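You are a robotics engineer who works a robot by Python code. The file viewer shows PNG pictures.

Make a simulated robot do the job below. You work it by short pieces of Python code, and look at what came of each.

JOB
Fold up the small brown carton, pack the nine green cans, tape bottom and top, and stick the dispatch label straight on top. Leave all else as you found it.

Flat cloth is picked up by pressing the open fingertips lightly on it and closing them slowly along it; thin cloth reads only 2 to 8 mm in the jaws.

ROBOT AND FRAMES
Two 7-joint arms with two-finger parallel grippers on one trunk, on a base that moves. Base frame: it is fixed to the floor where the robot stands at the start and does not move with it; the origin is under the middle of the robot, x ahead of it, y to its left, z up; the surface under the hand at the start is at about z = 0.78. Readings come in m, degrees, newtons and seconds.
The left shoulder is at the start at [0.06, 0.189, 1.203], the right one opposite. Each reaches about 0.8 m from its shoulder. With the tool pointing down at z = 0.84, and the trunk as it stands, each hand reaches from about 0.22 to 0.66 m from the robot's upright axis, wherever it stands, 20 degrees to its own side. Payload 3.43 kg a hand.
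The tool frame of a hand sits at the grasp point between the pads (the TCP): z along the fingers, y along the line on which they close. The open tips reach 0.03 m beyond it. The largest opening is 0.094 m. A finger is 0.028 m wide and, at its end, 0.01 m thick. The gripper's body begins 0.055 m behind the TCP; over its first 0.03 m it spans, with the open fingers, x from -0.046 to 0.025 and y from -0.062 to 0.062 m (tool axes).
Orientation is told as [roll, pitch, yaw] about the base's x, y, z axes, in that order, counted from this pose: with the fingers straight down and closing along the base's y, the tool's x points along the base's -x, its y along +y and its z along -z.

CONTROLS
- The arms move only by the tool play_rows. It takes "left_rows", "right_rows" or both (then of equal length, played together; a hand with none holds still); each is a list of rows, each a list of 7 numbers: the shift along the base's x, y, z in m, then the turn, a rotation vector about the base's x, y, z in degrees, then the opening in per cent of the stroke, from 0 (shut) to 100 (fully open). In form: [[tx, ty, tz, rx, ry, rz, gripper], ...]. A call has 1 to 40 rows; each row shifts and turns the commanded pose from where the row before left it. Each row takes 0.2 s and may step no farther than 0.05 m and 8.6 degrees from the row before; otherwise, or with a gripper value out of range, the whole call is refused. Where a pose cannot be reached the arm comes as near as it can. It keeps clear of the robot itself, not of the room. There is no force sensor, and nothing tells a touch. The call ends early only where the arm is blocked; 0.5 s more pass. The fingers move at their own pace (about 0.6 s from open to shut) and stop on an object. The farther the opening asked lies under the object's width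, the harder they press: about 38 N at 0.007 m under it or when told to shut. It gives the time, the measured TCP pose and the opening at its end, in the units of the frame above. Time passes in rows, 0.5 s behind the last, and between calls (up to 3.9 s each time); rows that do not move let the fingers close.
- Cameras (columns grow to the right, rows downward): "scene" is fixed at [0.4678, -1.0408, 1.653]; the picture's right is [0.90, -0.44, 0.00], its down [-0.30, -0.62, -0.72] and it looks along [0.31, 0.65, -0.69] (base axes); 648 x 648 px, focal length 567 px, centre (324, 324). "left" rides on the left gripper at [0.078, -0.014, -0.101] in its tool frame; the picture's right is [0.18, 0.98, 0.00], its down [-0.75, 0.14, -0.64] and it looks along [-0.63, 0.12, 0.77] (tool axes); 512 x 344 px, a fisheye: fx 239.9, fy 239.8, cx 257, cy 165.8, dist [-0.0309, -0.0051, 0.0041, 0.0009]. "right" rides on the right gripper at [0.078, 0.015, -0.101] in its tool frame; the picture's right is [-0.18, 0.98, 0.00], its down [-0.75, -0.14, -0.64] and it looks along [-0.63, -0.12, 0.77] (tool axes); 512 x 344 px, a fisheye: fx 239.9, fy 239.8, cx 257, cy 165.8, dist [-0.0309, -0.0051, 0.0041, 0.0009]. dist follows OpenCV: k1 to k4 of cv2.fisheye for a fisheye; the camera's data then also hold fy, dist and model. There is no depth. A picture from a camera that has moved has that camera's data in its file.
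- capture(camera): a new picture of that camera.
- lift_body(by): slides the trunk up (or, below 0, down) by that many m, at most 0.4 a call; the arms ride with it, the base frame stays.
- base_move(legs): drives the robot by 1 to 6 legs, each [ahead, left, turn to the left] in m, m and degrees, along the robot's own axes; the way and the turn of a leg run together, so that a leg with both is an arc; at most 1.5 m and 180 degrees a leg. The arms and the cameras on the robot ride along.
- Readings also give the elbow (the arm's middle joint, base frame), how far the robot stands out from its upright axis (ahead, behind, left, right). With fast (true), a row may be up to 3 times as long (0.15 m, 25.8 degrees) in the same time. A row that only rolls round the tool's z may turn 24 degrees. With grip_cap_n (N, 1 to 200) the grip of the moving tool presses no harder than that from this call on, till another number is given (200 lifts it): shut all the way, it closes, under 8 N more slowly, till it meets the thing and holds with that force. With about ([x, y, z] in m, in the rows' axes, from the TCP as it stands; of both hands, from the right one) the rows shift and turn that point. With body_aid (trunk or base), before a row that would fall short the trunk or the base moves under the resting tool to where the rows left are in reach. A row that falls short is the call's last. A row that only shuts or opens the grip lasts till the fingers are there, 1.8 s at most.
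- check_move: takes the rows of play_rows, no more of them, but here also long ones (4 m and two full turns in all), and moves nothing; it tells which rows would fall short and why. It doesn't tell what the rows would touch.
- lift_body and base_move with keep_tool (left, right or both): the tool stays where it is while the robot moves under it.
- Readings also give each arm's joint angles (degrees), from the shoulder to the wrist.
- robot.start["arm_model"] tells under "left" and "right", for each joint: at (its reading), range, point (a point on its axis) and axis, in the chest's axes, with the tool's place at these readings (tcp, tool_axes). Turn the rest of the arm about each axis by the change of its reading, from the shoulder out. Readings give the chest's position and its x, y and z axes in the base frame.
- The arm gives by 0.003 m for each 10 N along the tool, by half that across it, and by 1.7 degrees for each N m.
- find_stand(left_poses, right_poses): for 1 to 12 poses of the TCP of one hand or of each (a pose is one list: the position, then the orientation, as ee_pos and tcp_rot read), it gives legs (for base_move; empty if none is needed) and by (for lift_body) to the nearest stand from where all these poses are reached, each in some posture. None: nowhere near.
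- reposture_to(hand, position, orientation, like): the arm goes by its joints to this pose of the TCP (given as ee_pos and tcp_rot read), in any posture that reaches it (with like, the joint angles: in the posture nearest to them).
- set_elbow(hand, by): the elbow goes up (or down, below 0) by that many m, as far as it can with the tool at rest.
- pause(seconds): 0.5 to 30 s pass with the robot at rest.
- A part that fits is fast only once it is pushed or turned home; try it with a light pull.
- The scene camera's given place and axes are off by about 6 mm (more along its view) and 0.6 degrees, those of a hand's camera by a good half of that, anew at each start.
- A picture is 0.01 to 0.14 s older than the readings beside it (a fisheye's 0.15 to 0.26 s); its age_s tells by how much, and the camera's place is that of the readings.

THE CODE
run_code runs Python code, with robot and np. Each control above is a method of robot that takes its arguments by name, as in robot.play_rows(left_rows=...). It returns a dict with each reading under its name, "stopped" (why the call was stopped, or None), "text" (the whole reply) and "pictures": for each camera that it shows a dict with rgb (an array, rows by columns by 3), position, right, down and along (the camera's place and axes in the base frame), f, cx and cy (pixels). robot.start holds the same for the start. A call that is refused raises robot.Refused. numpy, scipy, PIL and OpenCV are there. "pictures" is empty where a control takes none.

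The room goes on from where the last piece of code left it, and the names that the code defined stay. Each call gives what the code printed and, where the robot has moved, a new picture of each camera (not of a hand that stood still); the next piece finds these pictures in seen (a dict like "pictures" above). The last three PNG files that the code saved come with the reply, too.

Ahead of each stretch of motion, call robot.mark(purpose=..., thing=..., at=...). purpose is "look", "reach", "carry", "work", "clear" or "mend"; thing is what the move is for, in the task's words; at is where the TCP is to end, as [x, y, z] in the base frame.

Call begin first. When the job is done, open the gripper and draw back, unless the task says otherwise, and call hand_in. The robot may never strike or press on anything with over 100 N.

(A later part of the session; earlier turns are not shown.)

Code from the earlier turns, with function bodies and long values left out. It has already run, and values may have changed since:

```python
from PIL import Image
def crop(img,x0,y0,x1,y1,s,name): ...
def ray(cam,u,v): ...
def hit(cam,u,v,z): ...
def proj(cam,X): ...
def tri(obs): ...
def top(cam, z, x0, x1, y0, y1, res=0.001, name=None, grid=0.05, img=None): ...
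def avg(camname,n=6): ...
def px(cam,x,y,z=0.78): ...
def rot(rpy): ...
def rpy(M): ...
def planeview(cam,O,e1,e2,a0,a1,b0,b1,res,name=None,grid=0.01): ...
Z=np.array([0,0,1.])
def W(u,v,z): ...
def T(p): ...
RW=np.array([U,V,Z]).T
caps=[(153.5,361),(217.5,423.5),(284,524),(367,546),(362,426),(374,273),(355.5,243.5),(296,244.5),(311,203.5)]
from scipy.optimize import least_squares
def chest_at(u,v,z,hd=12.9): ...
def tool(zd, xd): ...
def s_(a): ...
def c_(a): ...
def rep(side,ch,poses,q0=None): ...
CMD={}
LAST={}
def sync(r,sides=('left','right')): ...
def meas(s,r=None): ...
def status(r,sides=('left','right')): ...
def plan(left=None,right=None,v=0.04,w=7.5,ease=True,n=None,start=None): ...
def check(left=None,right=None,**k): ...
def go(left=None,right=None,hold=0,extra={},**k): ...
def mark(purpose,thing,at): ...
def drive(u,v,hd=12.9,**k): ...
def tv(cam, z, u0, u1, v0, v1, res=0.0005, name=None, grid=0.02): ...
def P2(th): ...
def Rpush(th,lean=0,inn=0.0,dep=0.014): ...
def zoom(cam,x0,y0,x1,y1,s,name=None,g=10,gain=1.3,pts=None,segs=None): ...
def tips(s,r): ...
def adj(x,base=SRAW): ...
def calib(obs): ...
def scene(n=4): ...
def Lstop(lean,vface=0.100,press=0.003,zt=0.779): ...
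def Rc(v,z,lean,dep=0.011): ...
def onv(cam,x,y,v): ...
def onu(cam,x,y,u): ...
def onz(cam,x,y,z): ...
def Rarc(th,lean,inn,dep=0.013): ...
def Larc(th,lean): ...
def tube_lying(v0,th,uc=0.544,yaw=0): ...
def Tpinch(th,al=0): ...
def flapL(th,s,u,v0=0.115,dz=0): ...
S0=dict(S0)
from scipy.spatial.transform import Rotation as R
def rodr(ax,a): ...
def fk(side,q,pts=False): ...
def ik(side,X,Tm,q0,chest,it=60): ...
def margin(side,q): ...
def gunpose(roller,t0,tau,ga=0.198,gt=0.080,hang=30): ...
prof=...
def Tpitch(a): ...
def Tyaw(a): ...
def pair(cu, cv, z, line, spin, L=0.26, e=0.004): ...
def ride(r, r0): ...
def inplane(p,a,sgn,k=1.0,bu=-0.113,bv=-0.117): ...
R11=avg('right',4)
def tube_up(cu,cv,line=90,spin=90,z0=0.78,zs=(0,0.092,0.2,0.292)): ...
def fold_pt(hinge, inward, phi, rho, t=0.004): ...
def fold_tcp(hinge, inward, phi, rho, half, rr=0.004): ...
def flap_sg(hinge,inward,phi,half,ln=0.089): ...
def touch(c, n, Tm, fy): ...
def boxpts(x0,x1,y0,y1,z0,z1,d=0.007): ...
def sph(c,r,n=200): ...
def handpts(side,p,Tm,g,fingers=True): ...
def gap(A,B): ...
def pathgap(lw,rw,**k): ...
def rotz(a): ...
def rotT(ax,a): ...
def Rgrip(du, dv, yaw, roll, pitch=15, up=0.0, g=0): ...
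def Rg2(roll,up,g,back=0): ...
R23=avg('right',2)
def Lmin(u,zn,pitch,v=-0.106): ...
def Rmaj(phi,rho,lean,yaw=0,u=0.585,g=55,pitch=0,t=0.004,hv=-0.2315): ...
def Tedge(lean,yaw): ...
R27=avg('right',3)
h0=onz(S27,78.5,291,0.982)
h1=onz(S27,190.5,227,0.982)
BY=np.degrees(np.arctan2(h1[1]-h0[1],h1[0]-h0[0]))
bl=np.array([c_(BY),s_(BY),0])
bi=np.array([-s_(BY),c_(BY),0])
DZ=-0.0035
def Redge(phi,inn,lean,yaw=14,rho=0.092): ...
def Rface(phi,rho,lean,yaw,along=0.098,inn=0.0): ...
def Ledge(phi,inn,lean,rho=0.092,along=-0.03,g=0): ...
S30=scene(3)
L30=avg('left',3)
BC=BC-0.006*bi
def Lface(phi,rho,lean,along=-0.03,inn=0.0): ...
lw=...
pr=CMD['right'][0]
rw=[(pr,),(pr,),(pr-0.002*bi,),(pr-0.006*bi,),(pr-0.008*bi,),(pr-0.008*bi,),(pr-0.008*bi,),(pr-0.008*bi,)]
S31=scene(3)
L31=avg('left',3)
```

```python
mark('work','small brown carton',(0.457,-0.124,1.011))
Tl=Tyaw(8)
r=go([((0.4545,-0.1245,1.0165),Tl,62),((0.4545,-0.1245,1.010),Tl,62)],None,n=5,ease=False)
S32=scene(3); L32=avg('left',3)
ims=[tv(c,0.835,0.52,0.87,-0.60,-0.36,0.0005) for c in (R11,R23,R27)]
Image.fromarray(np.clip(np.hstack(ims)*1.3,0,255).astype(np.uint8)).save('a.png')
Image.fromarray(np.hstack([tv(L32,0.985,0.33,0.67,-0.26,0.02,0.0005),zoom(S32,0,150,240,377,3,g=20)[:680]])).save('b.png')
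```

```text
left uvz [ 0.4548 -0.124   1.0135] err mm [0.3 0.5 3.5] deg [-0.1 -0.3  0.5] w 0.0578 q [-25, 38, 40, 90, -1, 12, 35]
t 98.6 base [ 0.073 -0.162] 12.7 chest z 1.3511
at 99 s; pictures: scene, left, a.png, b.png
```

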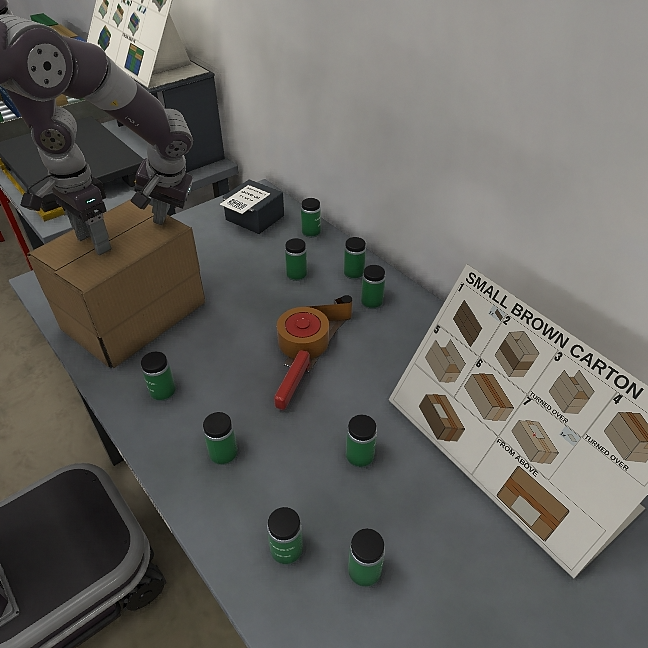

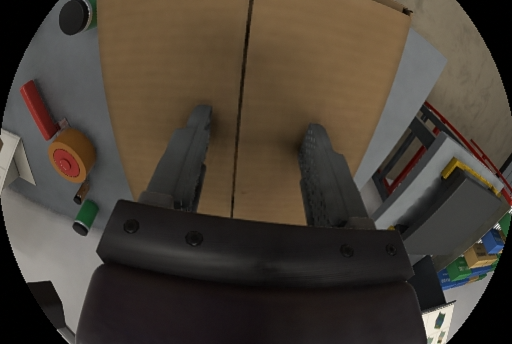

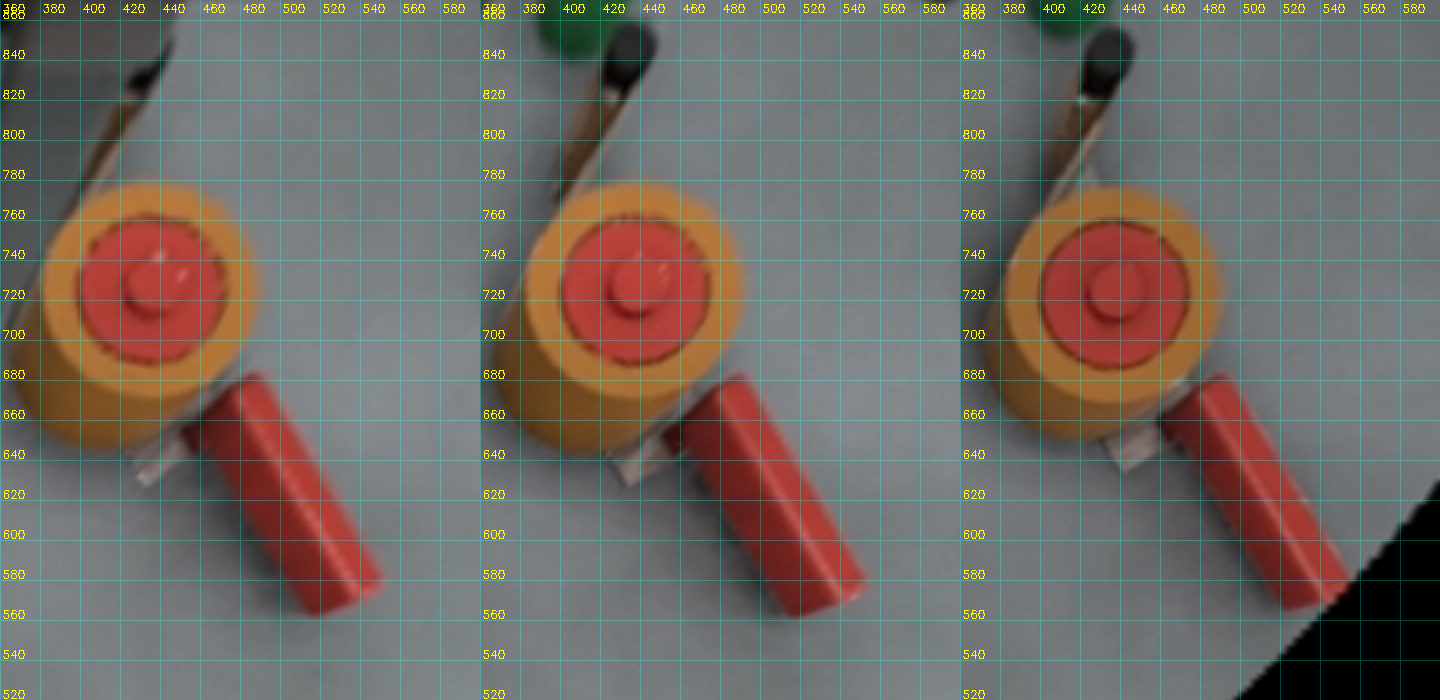

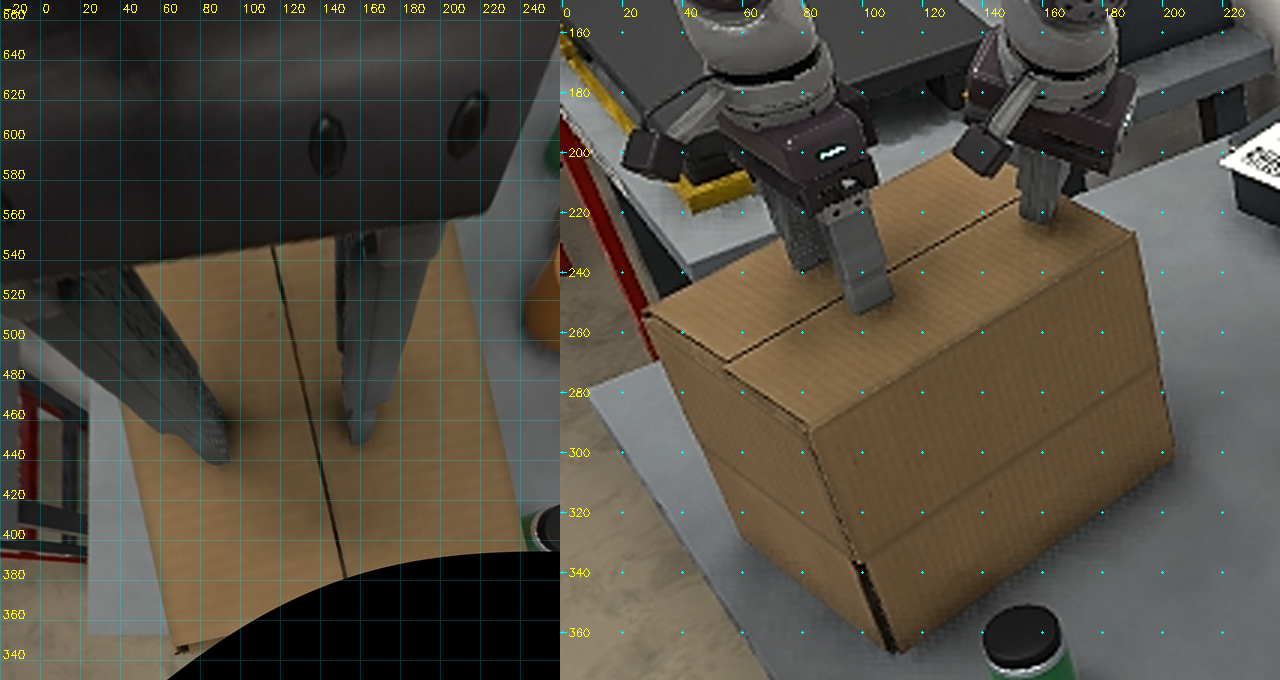

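```python
HA=31.
def Tgun(pitch):  # tool on the handle, camera toward the roller, pitched toward it
    hd=np.array([c_(HA),s_(HA),0]); return tool(hd*s_(pitch)-Z*c_(pitch),hd)
def gunpose2(roller,t0,tau,pitch=0,ga=0.176,gt=0.066):
    p,Tm=gunpose(roller,t0,tau,ga,gt,HA-1); return p,Tm@R.from_euler('y',pitch,degrees=True).as_matrix()
print(np.round(Tgun(15)-Tgun(0)@R.from_euler('y',15,degrees=True).as_matrix(),3).max())
def tape_ok(ch,cen,az,h,pitch,verbose=False):
    t0=np.array([c_(az),s_(az),0]); q=np.array([4,60,15,55,-93,-93,50.]); mg=99; qs=[]
    for s,dz,tau in prof:
        p,Tm=gunpose2(np.array([cen[0],cen[1],h+dz])+s*t0,t0,tau,pitch)
        q,e1,e2=ik('right',W(*p),Tm,q,ch,40); qs.append(q.round())
        if e1+3*e2>2: return -1
        mg=min(mg,margin('right',q))
    if verbose: print(np.array(qs))
    return mg
res=[]
for az,cen in ((192.5,(0.478,-0.131)),(180,(0.478,-0.136))):
  for bu in (0.045,0.073,0.10):
    for bv in (-0.13,-0.165,-0.20):
      for cz in (1.22,1.29):
        ch=chest_at(bu,bv,cz)
        for pitch in (0,12):
            q,e1,e2=ik('right',W(0.667,-0.501,0.817),Tgun(pitch),np.array([15,90,0,40,0,45,130.]),ch)
            if e1+3*e2<1:
                m=tape_ok(ch,cen,az,0.984,pitch)
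                if m>0: res.append((round(m),round(margin('right',q)),az,bu,bv,cz,pitch))
for x in sorted(res)[::-1][:25]: print(x)
```

```text
-0.0
(24, 10, 192.5, 0.073, -0.165, 1.29, 12)
(23, 18, 192.5, 0.1, -0.13, 1.29, 12)
(23, 9, 192.5, 0.1, -0.2, 1.29, 0)
(22, 24, 192.5, 0.1, -0.165, 1.29, 12)
(21, 18, 192.5, 0.073, -0.2, 1.29, 12)
(21, 2, 192.5, 0.1, -0.165, 1.29, 0)
(20, 28, 192.5, 0.1, -0.2, 1.29, 12)
(19, 4, 192.5, 0.073, -0.2, 1.22, 0)
(17, 7, 192.5, 0.1, -0.13, 1.22, 0)
(16, 18, 180, 0.1, -0.13, 1.29, 12)
(16, 14, 192.5, 0.1, -0.2, 1.22, 0)
(16, 11, 192.5, 0.1, -0.165, 1.22, 0)
(12, 11, 180, 0.1, -0.165, 1.22, 0)
(12, 2, 180, 0.1, -0.165, 1.29, 0)
(11, 14, 192.5, 0.073, -0.13, 1.22, 12)
(11, 7, 180, 0.1, -0.13, 1.22, 0)
(9, 23, 192.5, 0.073, -0.2, 1.22, 12)
(9, 19, 192.5, 0.073, -0.165, 1.22, 12)
(9, 13, 180, 0.045, -0.2, 1.22, 12)
(8, 22, 192.5, 0.1, -0.13, 1.22, 12)
(7, 7, 180, 0.045, -0.165, 1.22, 12)
(7, 4, 180, 0.073, -0.2, 1.22, 0)
(6, 29, 192.5, 0.1, -0.2, 1.22, 12)
(6, 26, 192.5, 0.1, -0.165, 1.22, 12)
(5, 19, 180, 0.073, -0.165, 1.22, 12)
at 99 s; pictures: none, as the robot has not moved
```

```python
hd=np.array([c_(HA),s_(HA),0]); GP=np.array([0.667,-0.501,0.817])
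def Tg(a,pitch): 
    x=np.array([-c_(a),-s_(a),0]); return tool(np.array([1,0,0])*s_(pitch)-Z*c_(pitch),x)
CMD['right'][0][2]+=0.003
rw=[((0.59,-0.17,1.06),Tedge(18,32),20),((0.575,-0.30,1.075),Tedge(6,-15),50),((0.58,-0.42,1.04),Tg(-80,5),60),((0.625,-0.50,0.99),Tgun(12),60)]
print(pathgap(None,rw,w=8.3)); rr=check(None,rw,w=8.3)
mark('reach','tape gun',GP)
r=go(None,rw,w=8.3)
r=robot.lift_body(by=-0.065,keep_tool='left'); print(r['text'][:300]); sync(r,['right']); status(r)
R33=avg('right',4)
```

```text
[39, 38, 45, 53, 61, 72, 75, 78, 84, 91, 98, 106, 117, 130, 141, 153, 170, 190, 211, 235, 259, 268, 277, 288, 294]
25 rows: every row is in reach
right uvz [ 0.6232 -0.5007  0.9895] err mm [-1.8 -0.7 -0.5] deg [-0.3 -0.4  0.2] w 0.0560 q [20, 62, 29, 55, 19, 29, 112]
t 104.7 base [ 0.073 -0.162] 12.7 chest z 1.3511
time: 107.3
left_ee_pos: [0.4715, -0.0202, 1.014]
left_tcp_rot: [0.1, -0.3, 21.2]
left_gripper_width: 0.0579
left_joint angles: [-24.7, 26.5, 41.5, 93.0, -0.5, 18.6, 33.8]
left_elbow: [0.353, 0.0064, 1.4628]
right_ee_pos: [0.7205, -0.349, 0.9247]
right_tcp_rot: [0.5, 12.2, -135.8]
right_gripper_widt
left uvz [ 0.4551 -0.125   1.014 ] err mm [ 0.6 -0.5  4. ] deg [ 0.1 -0.3  0.3] w 0.0579 q [-25, 26, 42, 93, 0, 19, 34]
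right uvz [ 0.6244 -0.501   0.9247] err mm [0. 0. 0.] deg [0. 0. 0.] w 0.0560 q [20, 63, 29, 53, 19, 29, 112]
t 107.3 base [ 0.073 -0.162] 12.7 chest z 1.2947
at 107 s; pictures: scene, right
```

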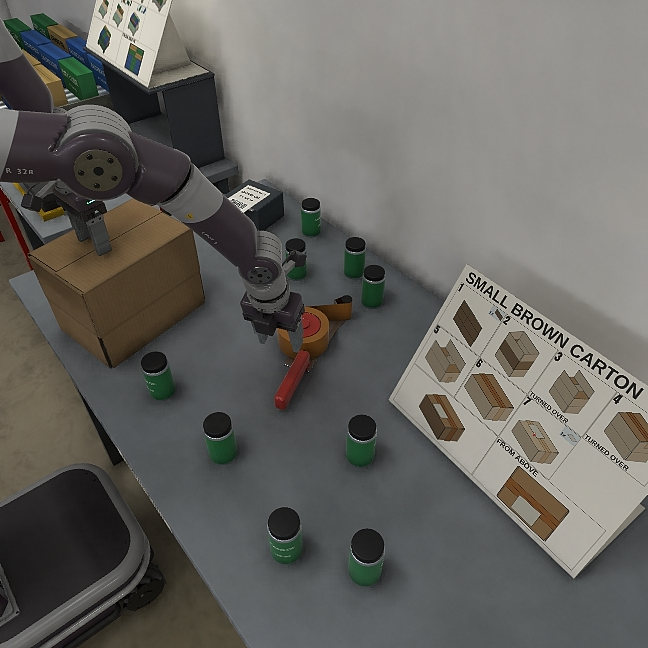

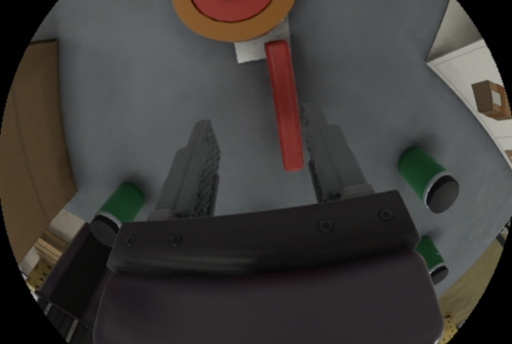

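```python
ims=[tv(c,0.823,0.55,0.75,-0.59,-0.41,0.0004,grid=0.01) for c in (R33,R23,S0)]
Image.fromarray(np.clip(np.hstack(ims)*1.3,0,255).astype(np.uint8)).save('a.png')
ims=[tv(c,0.838,0.66,0.88,-0.52,-0.36,0.0004,grid=0.01) for c in (R27,R23,S0)]
Image.fromarray(np.clip(np.hstack(ims)*1.3,0,255).astype(np.uint8)).save('b.png')
```

```text
at 107 s; pictures: a.png, b.png
```

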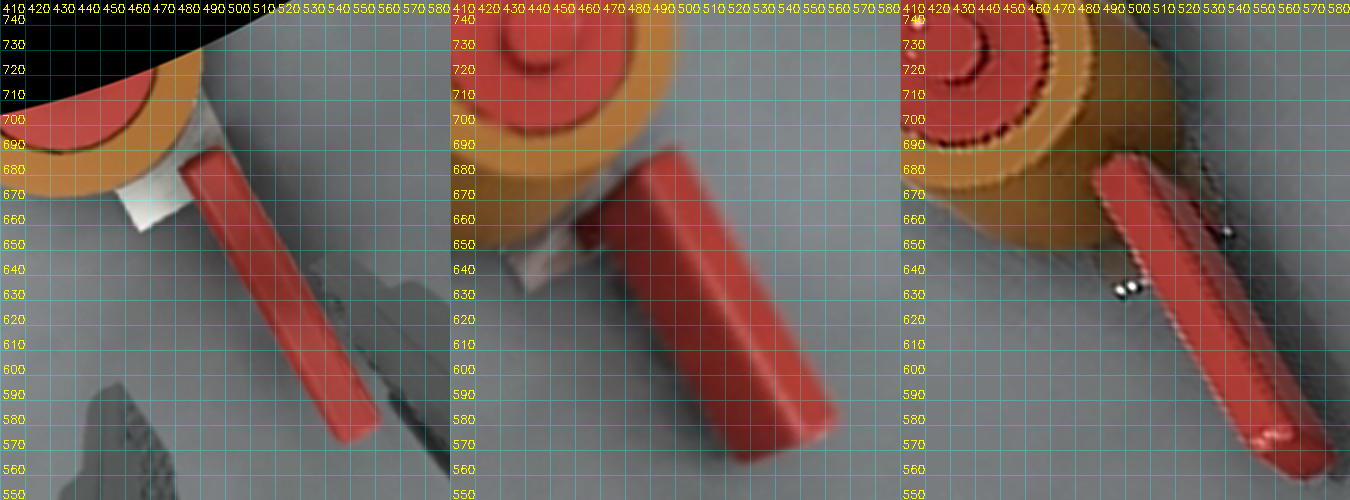

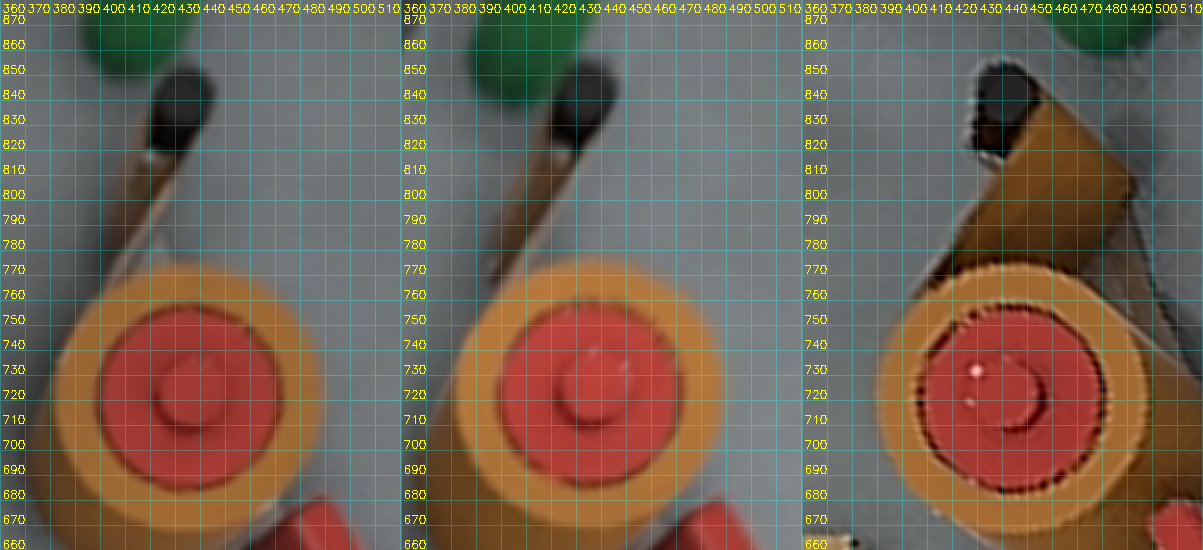

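```python
HA=30.6; hd=np.array([c_(HA),s_(HA),0]); GP=np.array([0.6655,-0.5027,0.819]); Tp=Tgun(12); zt=T(Tp[:,2])
rw=[(GP-zt*0.055,Tp,48),(GP,Tp,44)]
rr=check(None,rw,v=0.025)
r=go(None,rw,v=0.025)
R34=avg('right',2)
r=go(None,[(None,None,0)],n=1,hold=1)
R35=avg('right',4); S35=scene(4); G0=meas('right'); L35=avg('left',3)
```

```text
6 rows: every row is in reach
right uvz [ 0.6655 -0.5024  0.8185] err mm [ 0.   0.3 -0.5] deg [-0.2  0.3  0.1] w 0.0421 q [19, 112, -4, 18, 12, 46, 122]
t 109.0 base [ 0.073 -0.162] 12.7 chest z 1.2947
right uvz [ 0.6659 -0.5026  0.819 ] err mm [0.4 0.1 0. ] deg [0.1 0.3 0.1] w 0.0262 q [19, 113, -5, 18, 12, 47, 123]
t 109.7 base [ 0.073 -0.162] 12.7 chest z 1.2947
at 110 s; pictures: scene, right
```

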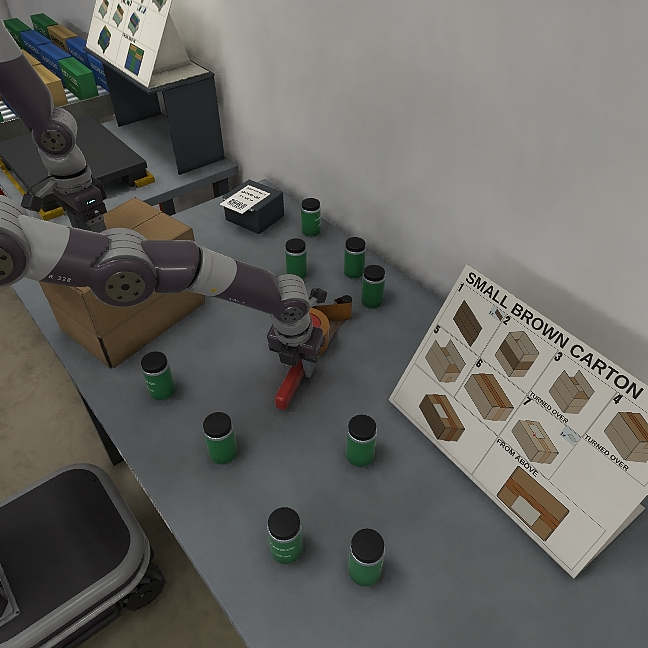

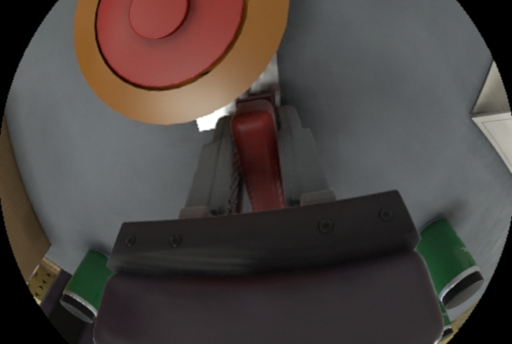

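```python
ga=np.array([0.1205,0.002,0]); ga/=np.linalg.norm(ga); gt=np.array([ga[1],-ga[0],0]); GM0=np.array([ga,gt,np.cross(ga,gt)]).T; GC0=np.array([0.8425,-0.434,0.8095])
def setgrip(p,Tm,GC,GM):
    global G_p,G_R
    G_p=GM.T@(np.array(p)-GC); G_R=GM.T@RW.T@Tm
setgrip(*G0,GC0,GM0); print('TCP in gun axes',G_p.round(4))
for q in [(346,320),(309,371),(284,364)]: print('plate',(GM0.T@(onz(S0,*q,0.783)+[0.002,0.007,0]-GC0)).round(3))
def gunM(t0,tau):
    t0=np.array(t0,float); a=-Z*c_(tau)+t0*s_(tau); t=t0*c_(tau)+Z*s_(tau); return np.array([a,t,np.cross(a,t)]).T
def gtool(C,GM): return (np.array(C)+GM@G_p,RW@GM@G_R,0)
def gunof(p,Tm):
    GM=RW.T@Tm@G_R.T; return np.array(p)-GM@G_p,GM
def cyl(c,r,z0,z1,n=28): return np.array([[c[0]+r*np.cos(a),c[1]+r*np.sin(a),z] for a in np.linspace(0,2*np.pi,n,endpoint=False) for z in np.linspace(z0,z1,6)])
hg=GM0.T@hd
GUNP=np.vstack([cyl((0,0),0.012,-0.026,0.026,12),cyl((-0.1205,0),0.054,-0.026,0.026,44),cyl((-0.1205,0),0.014,-0.034,0.03,10),[[-0.0245,-0.0125,z] for z in np.linspace(-.026,.026,6)],
   [[-s*0.17,0.012+s*0.058,0.028] for s in np.linspace(0,1,20)],np.vstack([cyl((GM0.T@(np.array([0.687,-0.49,0.81])-GC0))[:2]-hg[:2]*s,0.012,-0.018,0.018,8) for s in np.linspace(0,0.125,12)])])
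def gunpts(p,Tm): C,GM=gunof(p,Tm); return C+GUNP@GM.T
nr,fr,nl=onz(S32,82,292,0.983),onz(S32,191,226.5,0.983),onz(S32,29,254,0.983); print(nr,fr,nl)
Image.fromarray(np.hstack([tv(L35,0.9835,0.33,0.67,-0.26,0.02,0.0005),tv(S32,0.9835,0.33,0.67,-0.26,0.02,0.0005)])).save('a.png')
```

```text
TCP in gun axes [-0.1777  0.0657 -0.0095]
plate [-0.004  0.009  0.026]
plate [-0.161  0.071  0.026]
plate [-0.188  0.023  0.026]
[ 0.3761 -0.2456  0.983 ] [ 0.6319 -0.1903  0.983 ] [ 0.342  -0.0723  0.983 ]
at 110 s; pictures: a.png
```

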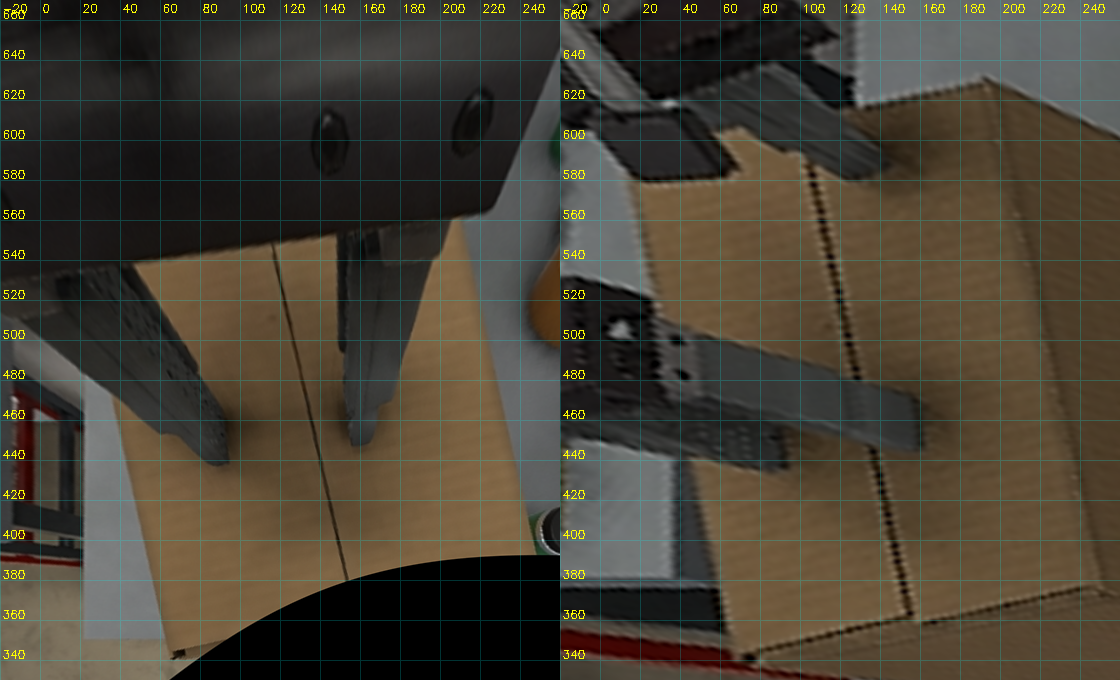

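```python
BY=12.5; bl=np.array([c_(BY),s_(BY),0]); bi=np.array([-s_(BY),c_(BY),0]); BC=np.array([0.4873,-0.129,0.9835]); HL=0.1335; RR=0.0125
def gp(s,dz,tau,lat=0.0): return gtool(BC-bl*s+bi*lat+Z*dz,gunM(-bl,tau))   # s: roller's place along the travel
def chest_now(r=None):
    r=r or LAST['r']; return (np.array(r['chest position']),np.array(r['chest axes']).T)
def fkT(side,q,ch):
    x,t=fk(side,q); return (T(ch[0]+ch[1]@x),ch[1]@t)
def boxcloud(c,yaw,z0,z1,hl=0.1335,hw=0.095): return np.array([c[0],c[1],0])+boxpts(-hl,hl,-hw,hw,z0,z1,0.008)@rotz(yaw).T
CANS=np.array([T(hit(S0,c[0],c[1],0.883)) for c in caps]); print(CANS.round(3))
CANP=np.vstack([cyl(c,0.027,0.78,0.885,14) for c in CANS])
ch=chest_now(); qn=np.array(LAST['r']['right_joint angles'])
pre=gp(-HL-RR-0.03,-0.03,33)
q4,e1,e2=ik('right',W(*pre[0]),pre[1],np.array([4,60,15,55,-93,-93,50.]),ch); print(q4.round(),e1,e2)
up=(GP+[-0.035,-0.005,0.13],Tgun(14),0)
q1,e1,e2=ik('right',W(*up[0]),up[1],qn,ch); print(q1.round(),e1,e2)
qs=[q1,np.array([20,55,22,55,6,18,112.]),np.array([20,52,22,55,0,-5,100.]),np.array([20,50,20,55,-12,-28,88.]),np.array([17,50,16,54,-45,-52,72.]),np.array([11,56,12,50,-75,-75,60.])]
rw=[(GP+[-0.004,0,0.03],Tp,0),up]+[fkT('right',q,ch)+(0,) for q in qs[1:]]+[pre]
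rows,po=plan(None,rw,w=8)
BX=boxcloud(BC,BY,0.78,0.984); LP=handpts('left',*CMD['left'])
for p,Tm,g in po['right'][::2]:
    A=np.vstack([gunpts(p,Tm),handpts('right',p,Tm,28)]); C,_=gunof(p,Tm)
    print(p.round(2),'roller',C.round(2),'box %d cans %d left %d'%(gap(BX,A)*1e3,gap(CANP,A)*1e3,gap(LP,A)*1e3),'umax %.2f'%A[:,0].max())
rr=check(None,rw,w=8)
```

```text
[[ 0.423 -0.384  0.883]
 [ 0.439 -0.577  0.883]
 [ 0.419 -0.787  0.883]
 [ 0.489 -0.887  0.883]
 [ 0.62  -0.733  0.883]
 [ 0.909 -0.455  0.883]
 [ 0.949 -0.35   0.883]
 [ 0.842 -0.267  0.883]
 [ 0.975 -0.155  0.883]]
[  -6.   94.   -9.   28. -104.  -90.   69.] 33.53179735870658 1.5319965621418634
[ 21.  62.  26.  56.  22.  30. 109.] 2.780461809038778e-06 1.6076834658086328e-06
[ 0.66 -0.5   0.84] roller [ 0.84 -0.43  0.83] box 202 cans 33 left 320 umax 0.85
[ 0.64 -0.51  0.92] roller [ 0.81 -0.44  0.91] box 197 cans 57 left 303 umax 0.83
[ 0.64 -0.52  0.98] roller [ 0.82 -0.44  0.99] box 208 cans 94 left 297 umax 0.83
[ 0.7  -0.55  1.04] roller [ 0.87 -0.46  1.06] box 257 cans 142 left 326 umax 0.89
[ 0.74 -0.58  1.09] roller [ 0.89 -0.46  1.11] box 295 cans 163 left 329 umax 0.91
[ 0.77 -0.59  1.13] roller [ 0.91 -0.46  1.16] box 329 cans 182 left 331 umax 0.93
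[ 0.8  -0.59  1.18] roller [ 0.91 -0.44  1.2 ] box 357 cans 215 left 328 umax 0.94
[ 0.81 -0.59  1.24] roller [ 0.91 -0.43  1.24] box 382 cans 260 left 333 umax 0.94
[ 0.82 -0.58  1.28] roller [ 0.9  -0.41  1.26] box 385 cans 295 left 343 umax 0.93
[ 0.83 -0.55  1.32] roller [ 0.89 -0.38  1.26] box 381 cans 318 left 344 umax 0.92
[ 0.83 -0.5   1.35] roller [ 0.87 -0.34  1.26] box 363 cans 335 left 329 umax 0.90
[ 0.83 -0.46  1.36] roller [ 0.86 -0.31  1.24] box 333 cans 335 left 317 umax 0.91
[ 0.82 -0.41  1.36] roller [ 0.84 -0.28  1.22] box 293 cans 310 left 307 umax 0.91
[ 0.8  -0.35  1.35] roller [ 0.81 -0.25  1.19] box 248 cans 285 left 292 umax 0.89
[ 0.78 -0.29  1.34] roller [ 0.78 -0.22  1.16] box 209 cans 264 left 263 umax 0.88
[ 0.76 -0.24  1.31] roller [ 0.75 -0.18  1.13] box 163 cans 248 left 226 umax 0.85
[ 0.74 -0.19  1.26] roller [ 0.71 -0.15  1.08] box 105 cans 225 left 191 umax 0.83
[ 0.72 -0.13  1.2 ] roller [ 0.68 -0.11  1.01] box 47 cans 208 left 165 umax 0.80
[ 0.7  -0.09  1.14] roller [ 0.66 -0.09  0.95] box 30 cans 195 left 156 umax 0.80
37 rows: right hand would fall short: row 35, 36, 37 (row 35: the arm is stretched; short by 0.017 m and 2.0 degrees; no clear posture reaches the last pose from here; it does with the base 0.1 m ahead and 0.0 to the left; it does with the tool turned by [1.0, -6.0, -29.0] degrees about the base axes; with body_aid the robot looks for a place from which the rows are in reach)
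at 110 s; pictures: scene
```

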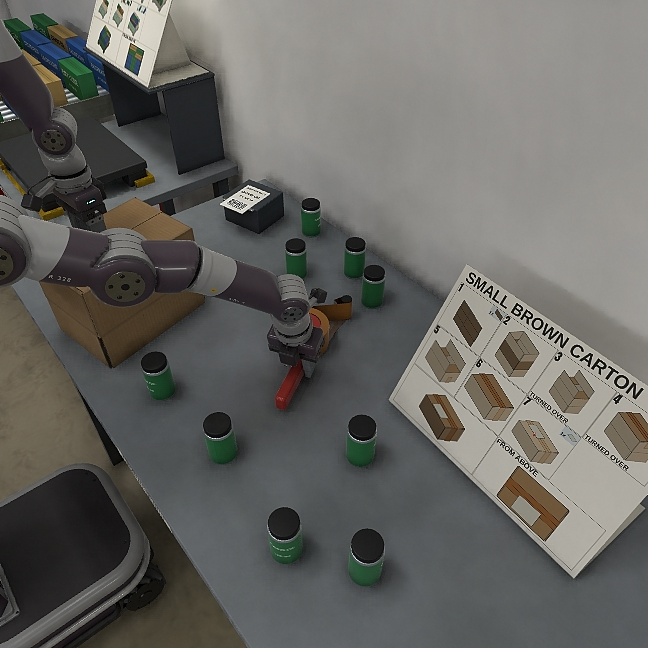

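```python
mark('carry','tape gun',pre[0])
r=go(None,[(GP+[-0.003,0,0.03],Tp,0),(GP+[-0.05,-0.005,0.13],Tgun(14),0)],v=0.035)
R36=avg('right',3)
e=meas('right')[0]-CMD['right'][0]
r=drive(0.112,-0.162,keep_tool='left'); sync(r,['right']); CMD['right'][0]-=e; status(r)
Image.fromarray(np.hstack([zoom(R35,60,0,340,220,2.5,g=20),zoom(R36,60,0,340,220,2.5,g=20)])).save('a.png')
```

```text
right uvz [ 0.6139 -0.507   0.9476] err mm [-1.6  0.7 -1.4] deg [-0.   0.6  0.1] w 0.0262 q [22, 63, 18, 67, 26, 26, 105]
t 111.6 base [ 0.073 -0.162] 12.7 chest z 1.2957
left uvz [ 0.455  -0.1251  1.014 ] err mm [ 0.5 -0.6  4. ] deg [ 0.1 -0.4  0.4] w 0.0581 q [-28, 22, 45, 100, -1, 13, 37]
right uvz [ 0.6543 -0.5058  0.9476] err mm [-1.6  0.7 -1.4] deg [0. 0. 0.] w 0.0262 q [22, 62, 18, 68, 26, 26, 105]
t 112.9 base [ 0.109 -0.165] 12.7 chest z 1.2965
at 113 s; pictures: scene, right, a.png
```

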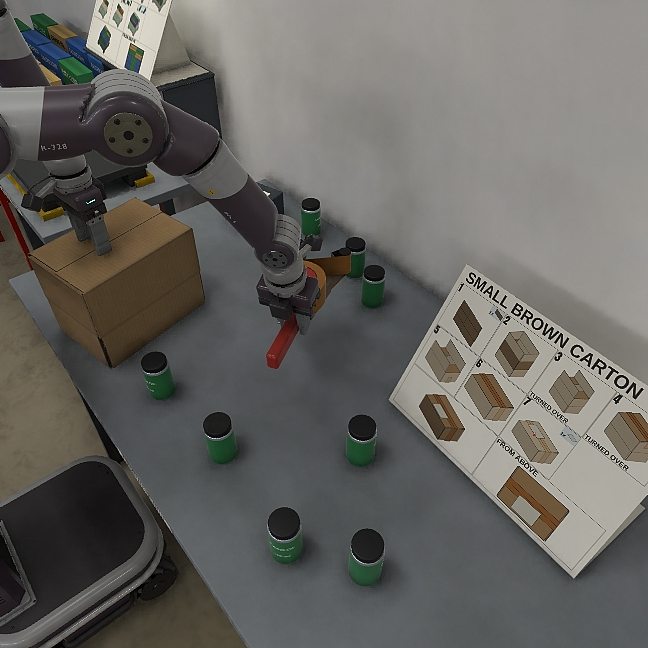

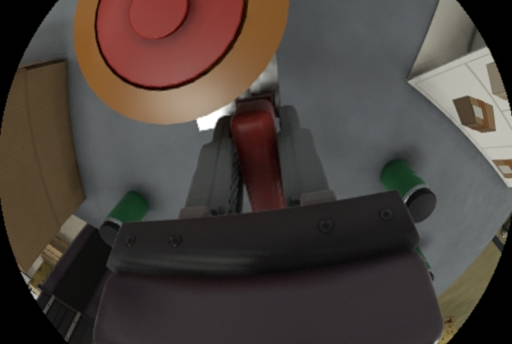

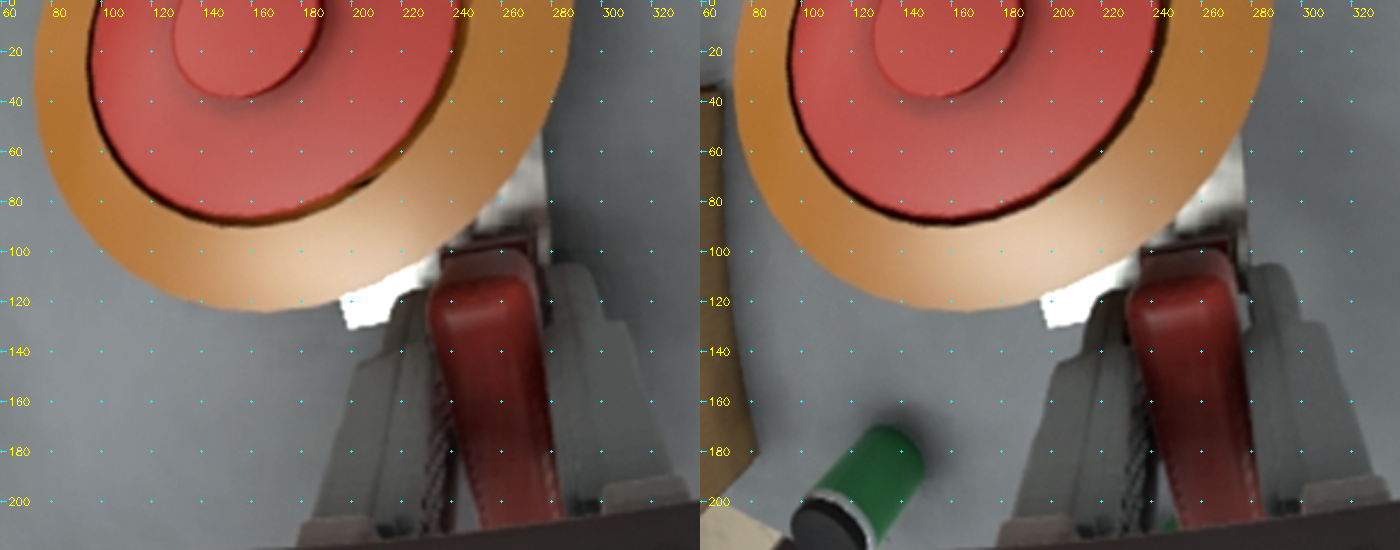

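```python
def wrist_of(p,Tm): return np.array(p)-0.205*T(Tm[:,2])
def q_for_wrist(side,wr,q,ch):
    q=np.array(q,float); tgt=ch[1].T@(W(*wr)-ch[0])
    def f(x):
        qq=q.copy(); qq[:4]=x; return np.r_[(fk(side,qq,True)[2][5]-tgt)*1000,(x-q[:4])*0.02]
    s=least_squares(f,q[:4]); q[:4]=s.x; return q
def swing(side,qa,qb,wa,wb,prof3,ch,bow=(0,0,0)):
    out=[]
    for f,j5,j6,j7 in prof3:
        q=qa*(1-f)+qb*f; q[4:]=j5,j6,j7
        q=q_for_wrist(side,np.array(wa)*(1-f)+np.array(wb)*f+np.array(bow)*4*f*(1-f),q,ch); out.append(fkT(side,q,ch)+(CMD[side][2],))
    return out
ch=chest_now(); qn=np.array(LAST['r']['right_joint angles'])
pre=gp(-HL-RR-0.02,-0.04,32)
q4,e1,e2=ik('right',W(*pre[0]),pre[1],np.array([4,60,15,55,-93,-93,50.]),ch); print(q4.round(),e1,e2)
wa=wrist_of(*CMD['right'][:2]); wb=wrist_of(*pre[:2]); print(wa,wb)
rw=swing('right',qn,q4,wa,wb,[(0.12,18,8,100),(0.24,10,-10,94),(0.4,-12,-28,86),(0.58,-45,-48,76),(0.76,-75,-68,68),(0.9,-94,-83,64)],ch,(0,-0.015,0.03))+[pre]
def audit(rw,step=2,**k):
    rows,po=plan(None,rw,**k); LP=handpts('left',*CMD['left'])
    for p,Tm,g in po['right'][::step]+[po['right'][-1]]:
        A=np.vstack([gunpts(p,Tm),handpts('right',p,Tm,28)]); C,_=gunof(p,Tm)
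        print(p.round(2),'roller',C.round(3),'box %d cans %d left %d'%(gap(BX,A)*1e3,gap(CANP,A)*1e3,gap(LP,A)*1e3),'umax %.2f'%A[:,0].max())
audit(rw,w=8); rr=check(None,rw,w=8)
q=q4
for s,dz,tau in [(-HL-RR,-0.045,32),(-HL-RR,0,28),(-0.10,RR,15),(0,RR,0),(0.1,RR,-10),(HL+RR,0,-20),(HL+RR,-0.05,-25),(HL+RR,-0.05,15)]:
    p,Tm,_=gp(s,dz,tau); q,e1,e2=ik('right',W(*p),Tm,q,ch); print(q.round(),round(e1,1))
```

```text
[  -7.   84.    3.   36. -103.  -89.   59.] 9.007890815458976e-06 2.816038922198545e-06
[ 0.61528953 -0.53184182  1.1483331 ] [ 0.73330905 -0.28973044  1.17095494]
[ 0.67 -0.51  0.95] roller [ 0.841 -0.438  0.952] box 208 cans 52 left 314 umax 0.85
[ 0.71 -0.53  0.97] roller [ 0.869 -0.433  0.983] box 228 cans 73 left 312 umax 0.89
[ 0.75 -0.53  1.  ] roller [ 0.895 -0.412  1.017] box 241 cans 93 left 298 umax 0.92
[ 0.78 -0.53  1.03] roller [ 0.914 -0.391  1.05 ] box 260 cans 95 left 291 umax 0.94
[ 0.82 -0.51  1.06] roller [ 0.918 -0.353  1.069] box 264 cans 98 left 288 umax 0.94
[ 0.84 -0.48  1.09] roller [ 0.913 -0.305  1.078] box 246 cans 109 left 277 umax 0.94
[ 0.85 -0.45  1.12] roller [ 0.892 -0.263  1.08 ] box 224 cans 126 left 268 umax 0.92
[ 0.86 -0.4   1.14] roller [ 0.866 -0.221  1.078] box 206 cans 138 left 259 umax 0.90
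[ 0.86 -0.35  1.16] roller [ 0.842 -0.184  1.07 ] box 191 cans 144 left 244 umax 0.91
[ 0.86 -0.3   1.16] roller [ 0.82  -0.156  1.054] box 170 cans 146 left 235 umax 0.92
[ 0.85 -0.25  1.17] roller [ 0.786 -0.129  1.04 ] box 139 cans 145 left 221 umax 0.91
[ 0.82 -0.21  1.17] roller [ 0.747 -0.108  1.025] box 103 cans 152 left 207 umax 0.88
[ 0.79 -0.17  1.17] roller [ 0.712 -0.097  1.01 ] box 70 cans 165 left 197 umax 0.85
[ 0.74 -0.13  1.16] roller [ 0.672 -0.092  0.992] box 34 cans 182 left 172 umax 0.81
[ 0.71 -0.11  1.15] roller [ 0.649 -0.092  0.968] box 16 cans 197 left 154 umax 0.78
[ 0.69 -0.09  1.13] roller [ 0.649 -0.093  0.944] box 20 cans 192 left 144 umax 0.79
[ 0.69 -0.09  1.13] roller [ 0.649 -0.093  0.944] box 20 cans 192 left 144 umax 0.79
31 rows: every row is in reach
[  -7.   76.    9.   45. -103.  -87.   52.] 0.0
[  -6.   63.   14.   54. -103.  -86.   46.] 0.0
[  -5.   41.   28.   80. -100.  -82.   16.] 0.0
[ -1.  22.  44. 109. -97. -80. -25.] 0.0
[  10.   15.   59.  125. -101.  -76.  -60.] 0.0
[  33.   28.   69.  123. -114.  -61.  -87.] 0.0
[  41.   49.   67.  111. -118.  -54.  -96.] 0.0
[   5.   32.   46.  121. -100.  -75.  -35.] 0.0
at 113 s; pictures: scene
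```

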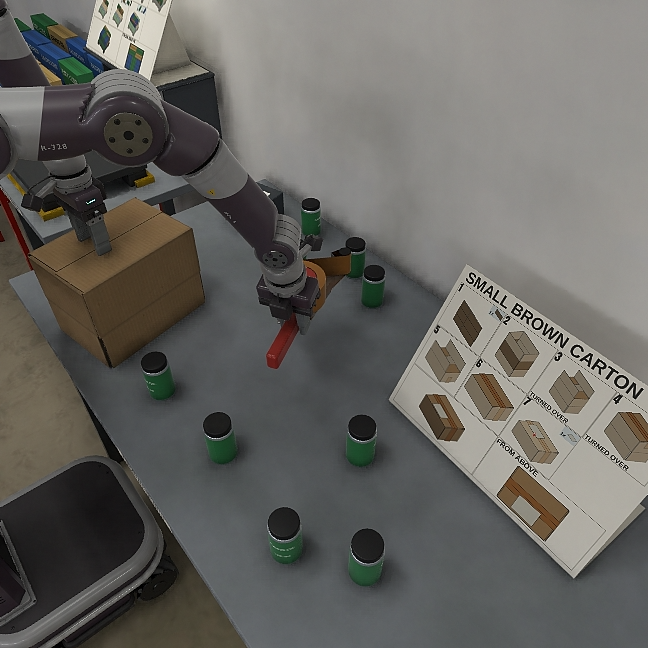

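```python
r=go(None,rw,w=8)
S37=scene(4); R37=avg('right',2); L37=avg('left',3)
def gunsegs():
    C,GM=gunof(*meas('right')); sg=[]
    for z in (-0.0245,0.0245):
        P=[C+GM@np.array([RR*c_(a),RR*s_(a),z]) for a in range(0,361,45)]; sg+=list(zip(P[:-1],P[1:]))
        P=[C+GM@np.array([-0.1205+0.054*c_(a),0.054*s_(a),z]) for a in range(0,361,20)]; sg+=list(zip(P[:-1],P[1:]))
    return sg
def boxsegs(c=None,yaw=None,z0=0.78): 
    c=BC if c is None else c; yaw=BY if yaw is None else yaw
    P=[np.array([c[0],c[1],0])+rotz(yaw)@np.array([a*HL,b*0.0945,0]) for a,b in [(1,1),(1,-1),(-1,-1),(-1,1)]]
    return [(p+z0*Z,p+c[2]*Z) for p in P]+[(P[i]+c[2]*Z,P[(i+1)%4]+c[2]*Z) for i in range(4)]
zoom(S37,60,90,280,310,5,'a.png',g=20,segs=gunsegs()+boxsegs())
```

```text
right uvz [ 0.6879 -0.0934  1.1269] err mm [-1.1  0.6 -2.1] deg [ 0.5 -0.2  0.2] w 0.0262 q [-7, 82, 12, 27, -103, -90, 60]
t 119.6 base [ 0.109 -0.165] 12.7 chest z 1.2997
at 120 s; pictures: scene, right, a.png
```

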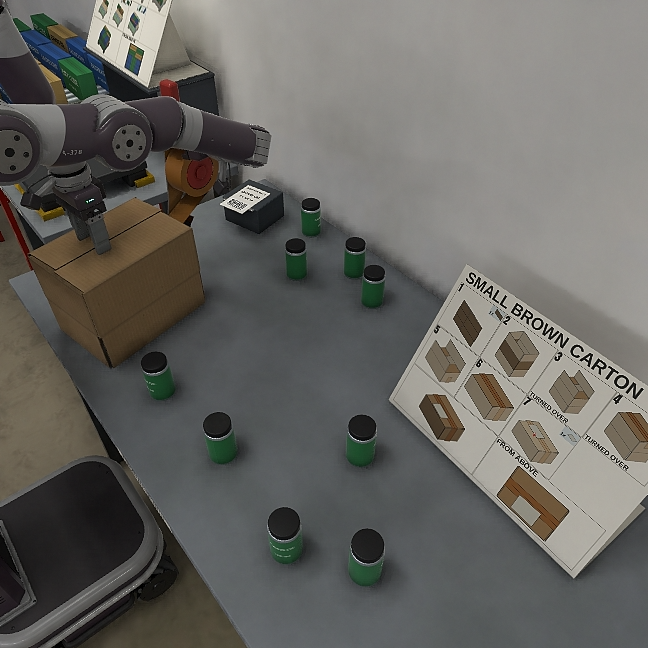

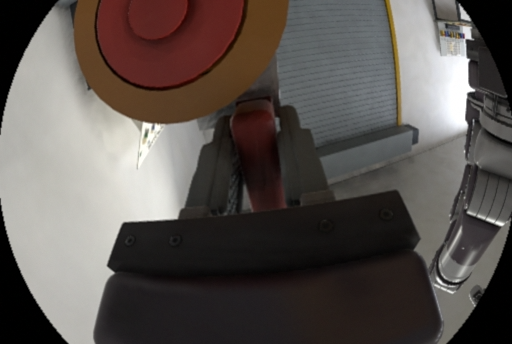

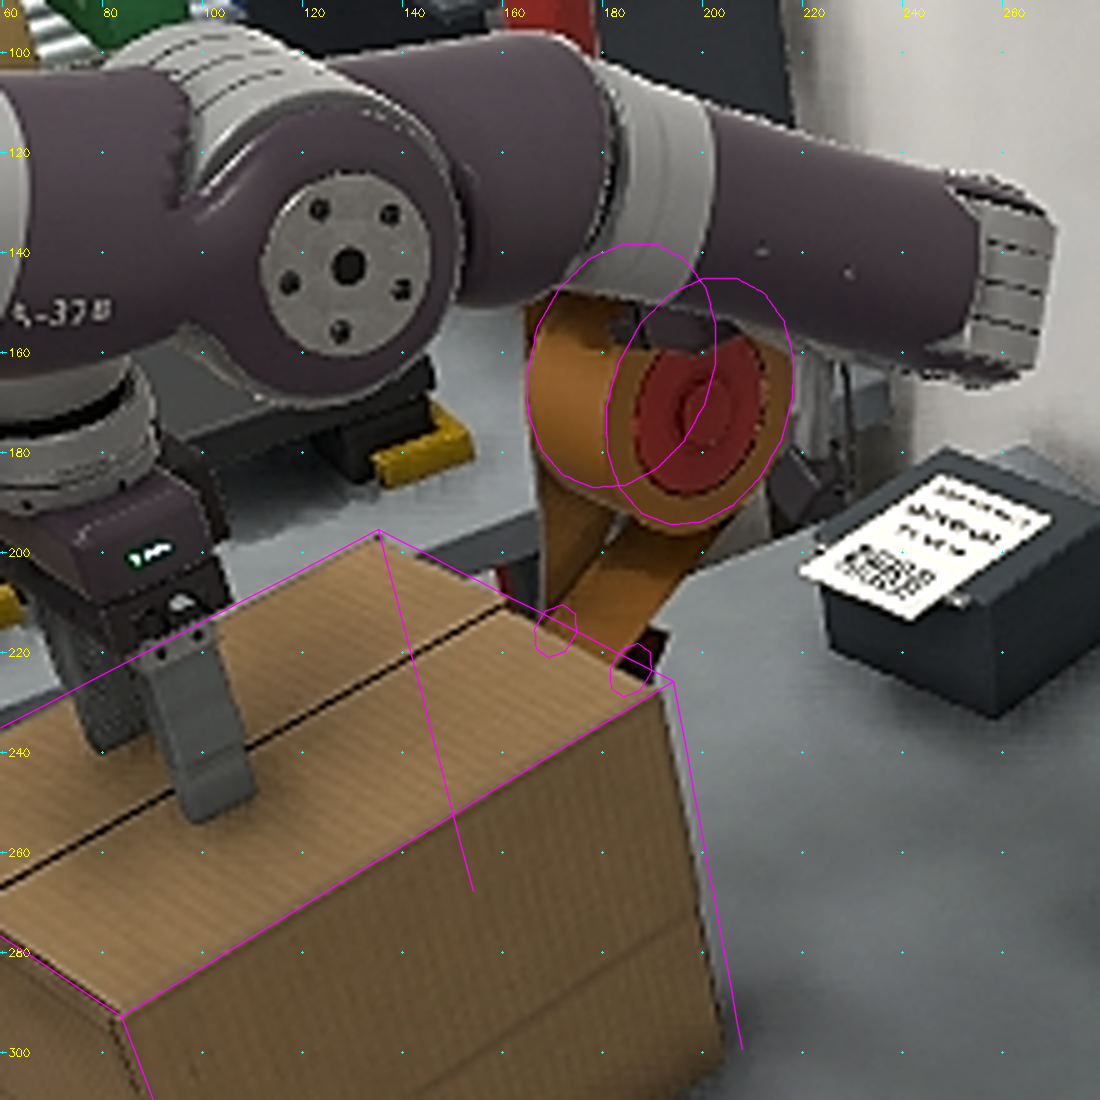

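```python
def gstat():
    C,GM=gunof(*meas('right')); Cc,GMc=gunof(*CMD['right'][:2]); d=C-BC; e=C-Cc
    tau=np.degrees(np.arctan2(GM[:,0]@(-bl),-GM[2,0])); tc=np.degrees(np.arctan2(GMc[:,0]@(-bl),-GMc[2,0]))
    print('roller s %.4f lat %.4f dz %.4f tau %.1f | give s %.1f lat %.1f z %.1f tau %.1f'%(-d@bl,d@bi,d[2],tau,-e@bl*1e3,e@bi*1e3,e[2]*1e3,tau-tc))
gstat()
mark('work','tape gun',gp(-HL-RR+0.006,-0.045,32)[0])
r=go(None,[gp(-HL-RR-0.004,-0.044,32),gp(-HL-RR+0.007,-0.044,32)],v=0.008); gstat(); status(r,['left'])
S38=scene(4); zoom(S38,100,150,240,290,6,'a.png',g=20)
```

```text
roller s -0.1662 lat 0.0022 dz -0.0423 tau 31.7 | give s -0.2 lat 2.2 z -2.3 tau -0.3
right uvz [ 0.6639 -0.0984  1.1247] err mm [ 1.3  1.5 -0.3] deg [ 0.3 -1.5 -0.1] w 0.0264 q [-6, 69, 26, 34, -103, -87, 52]
t 121.1 base [ 0.109 -0.165] 12.8 chest z 1.2991
roller s -0.1456 lat 0.0009 dz -0.0453 tau 30.4 | give s -6.6 lat 0.9 z -1.3 tau -1.6
left uvz [ 0.4538 -0.1249  1.0156] err mm [-0.7 -0.4  5.6] deg [-0.1 -0.3  0.4] w 0.0583 q [-28, 20, 48, 97, 0, 14, 37]
t 121.1 base [ 0.109 -0.165] 12.8 chest z 1.2991
at 121 s; pictures: scene, right, a.png
```

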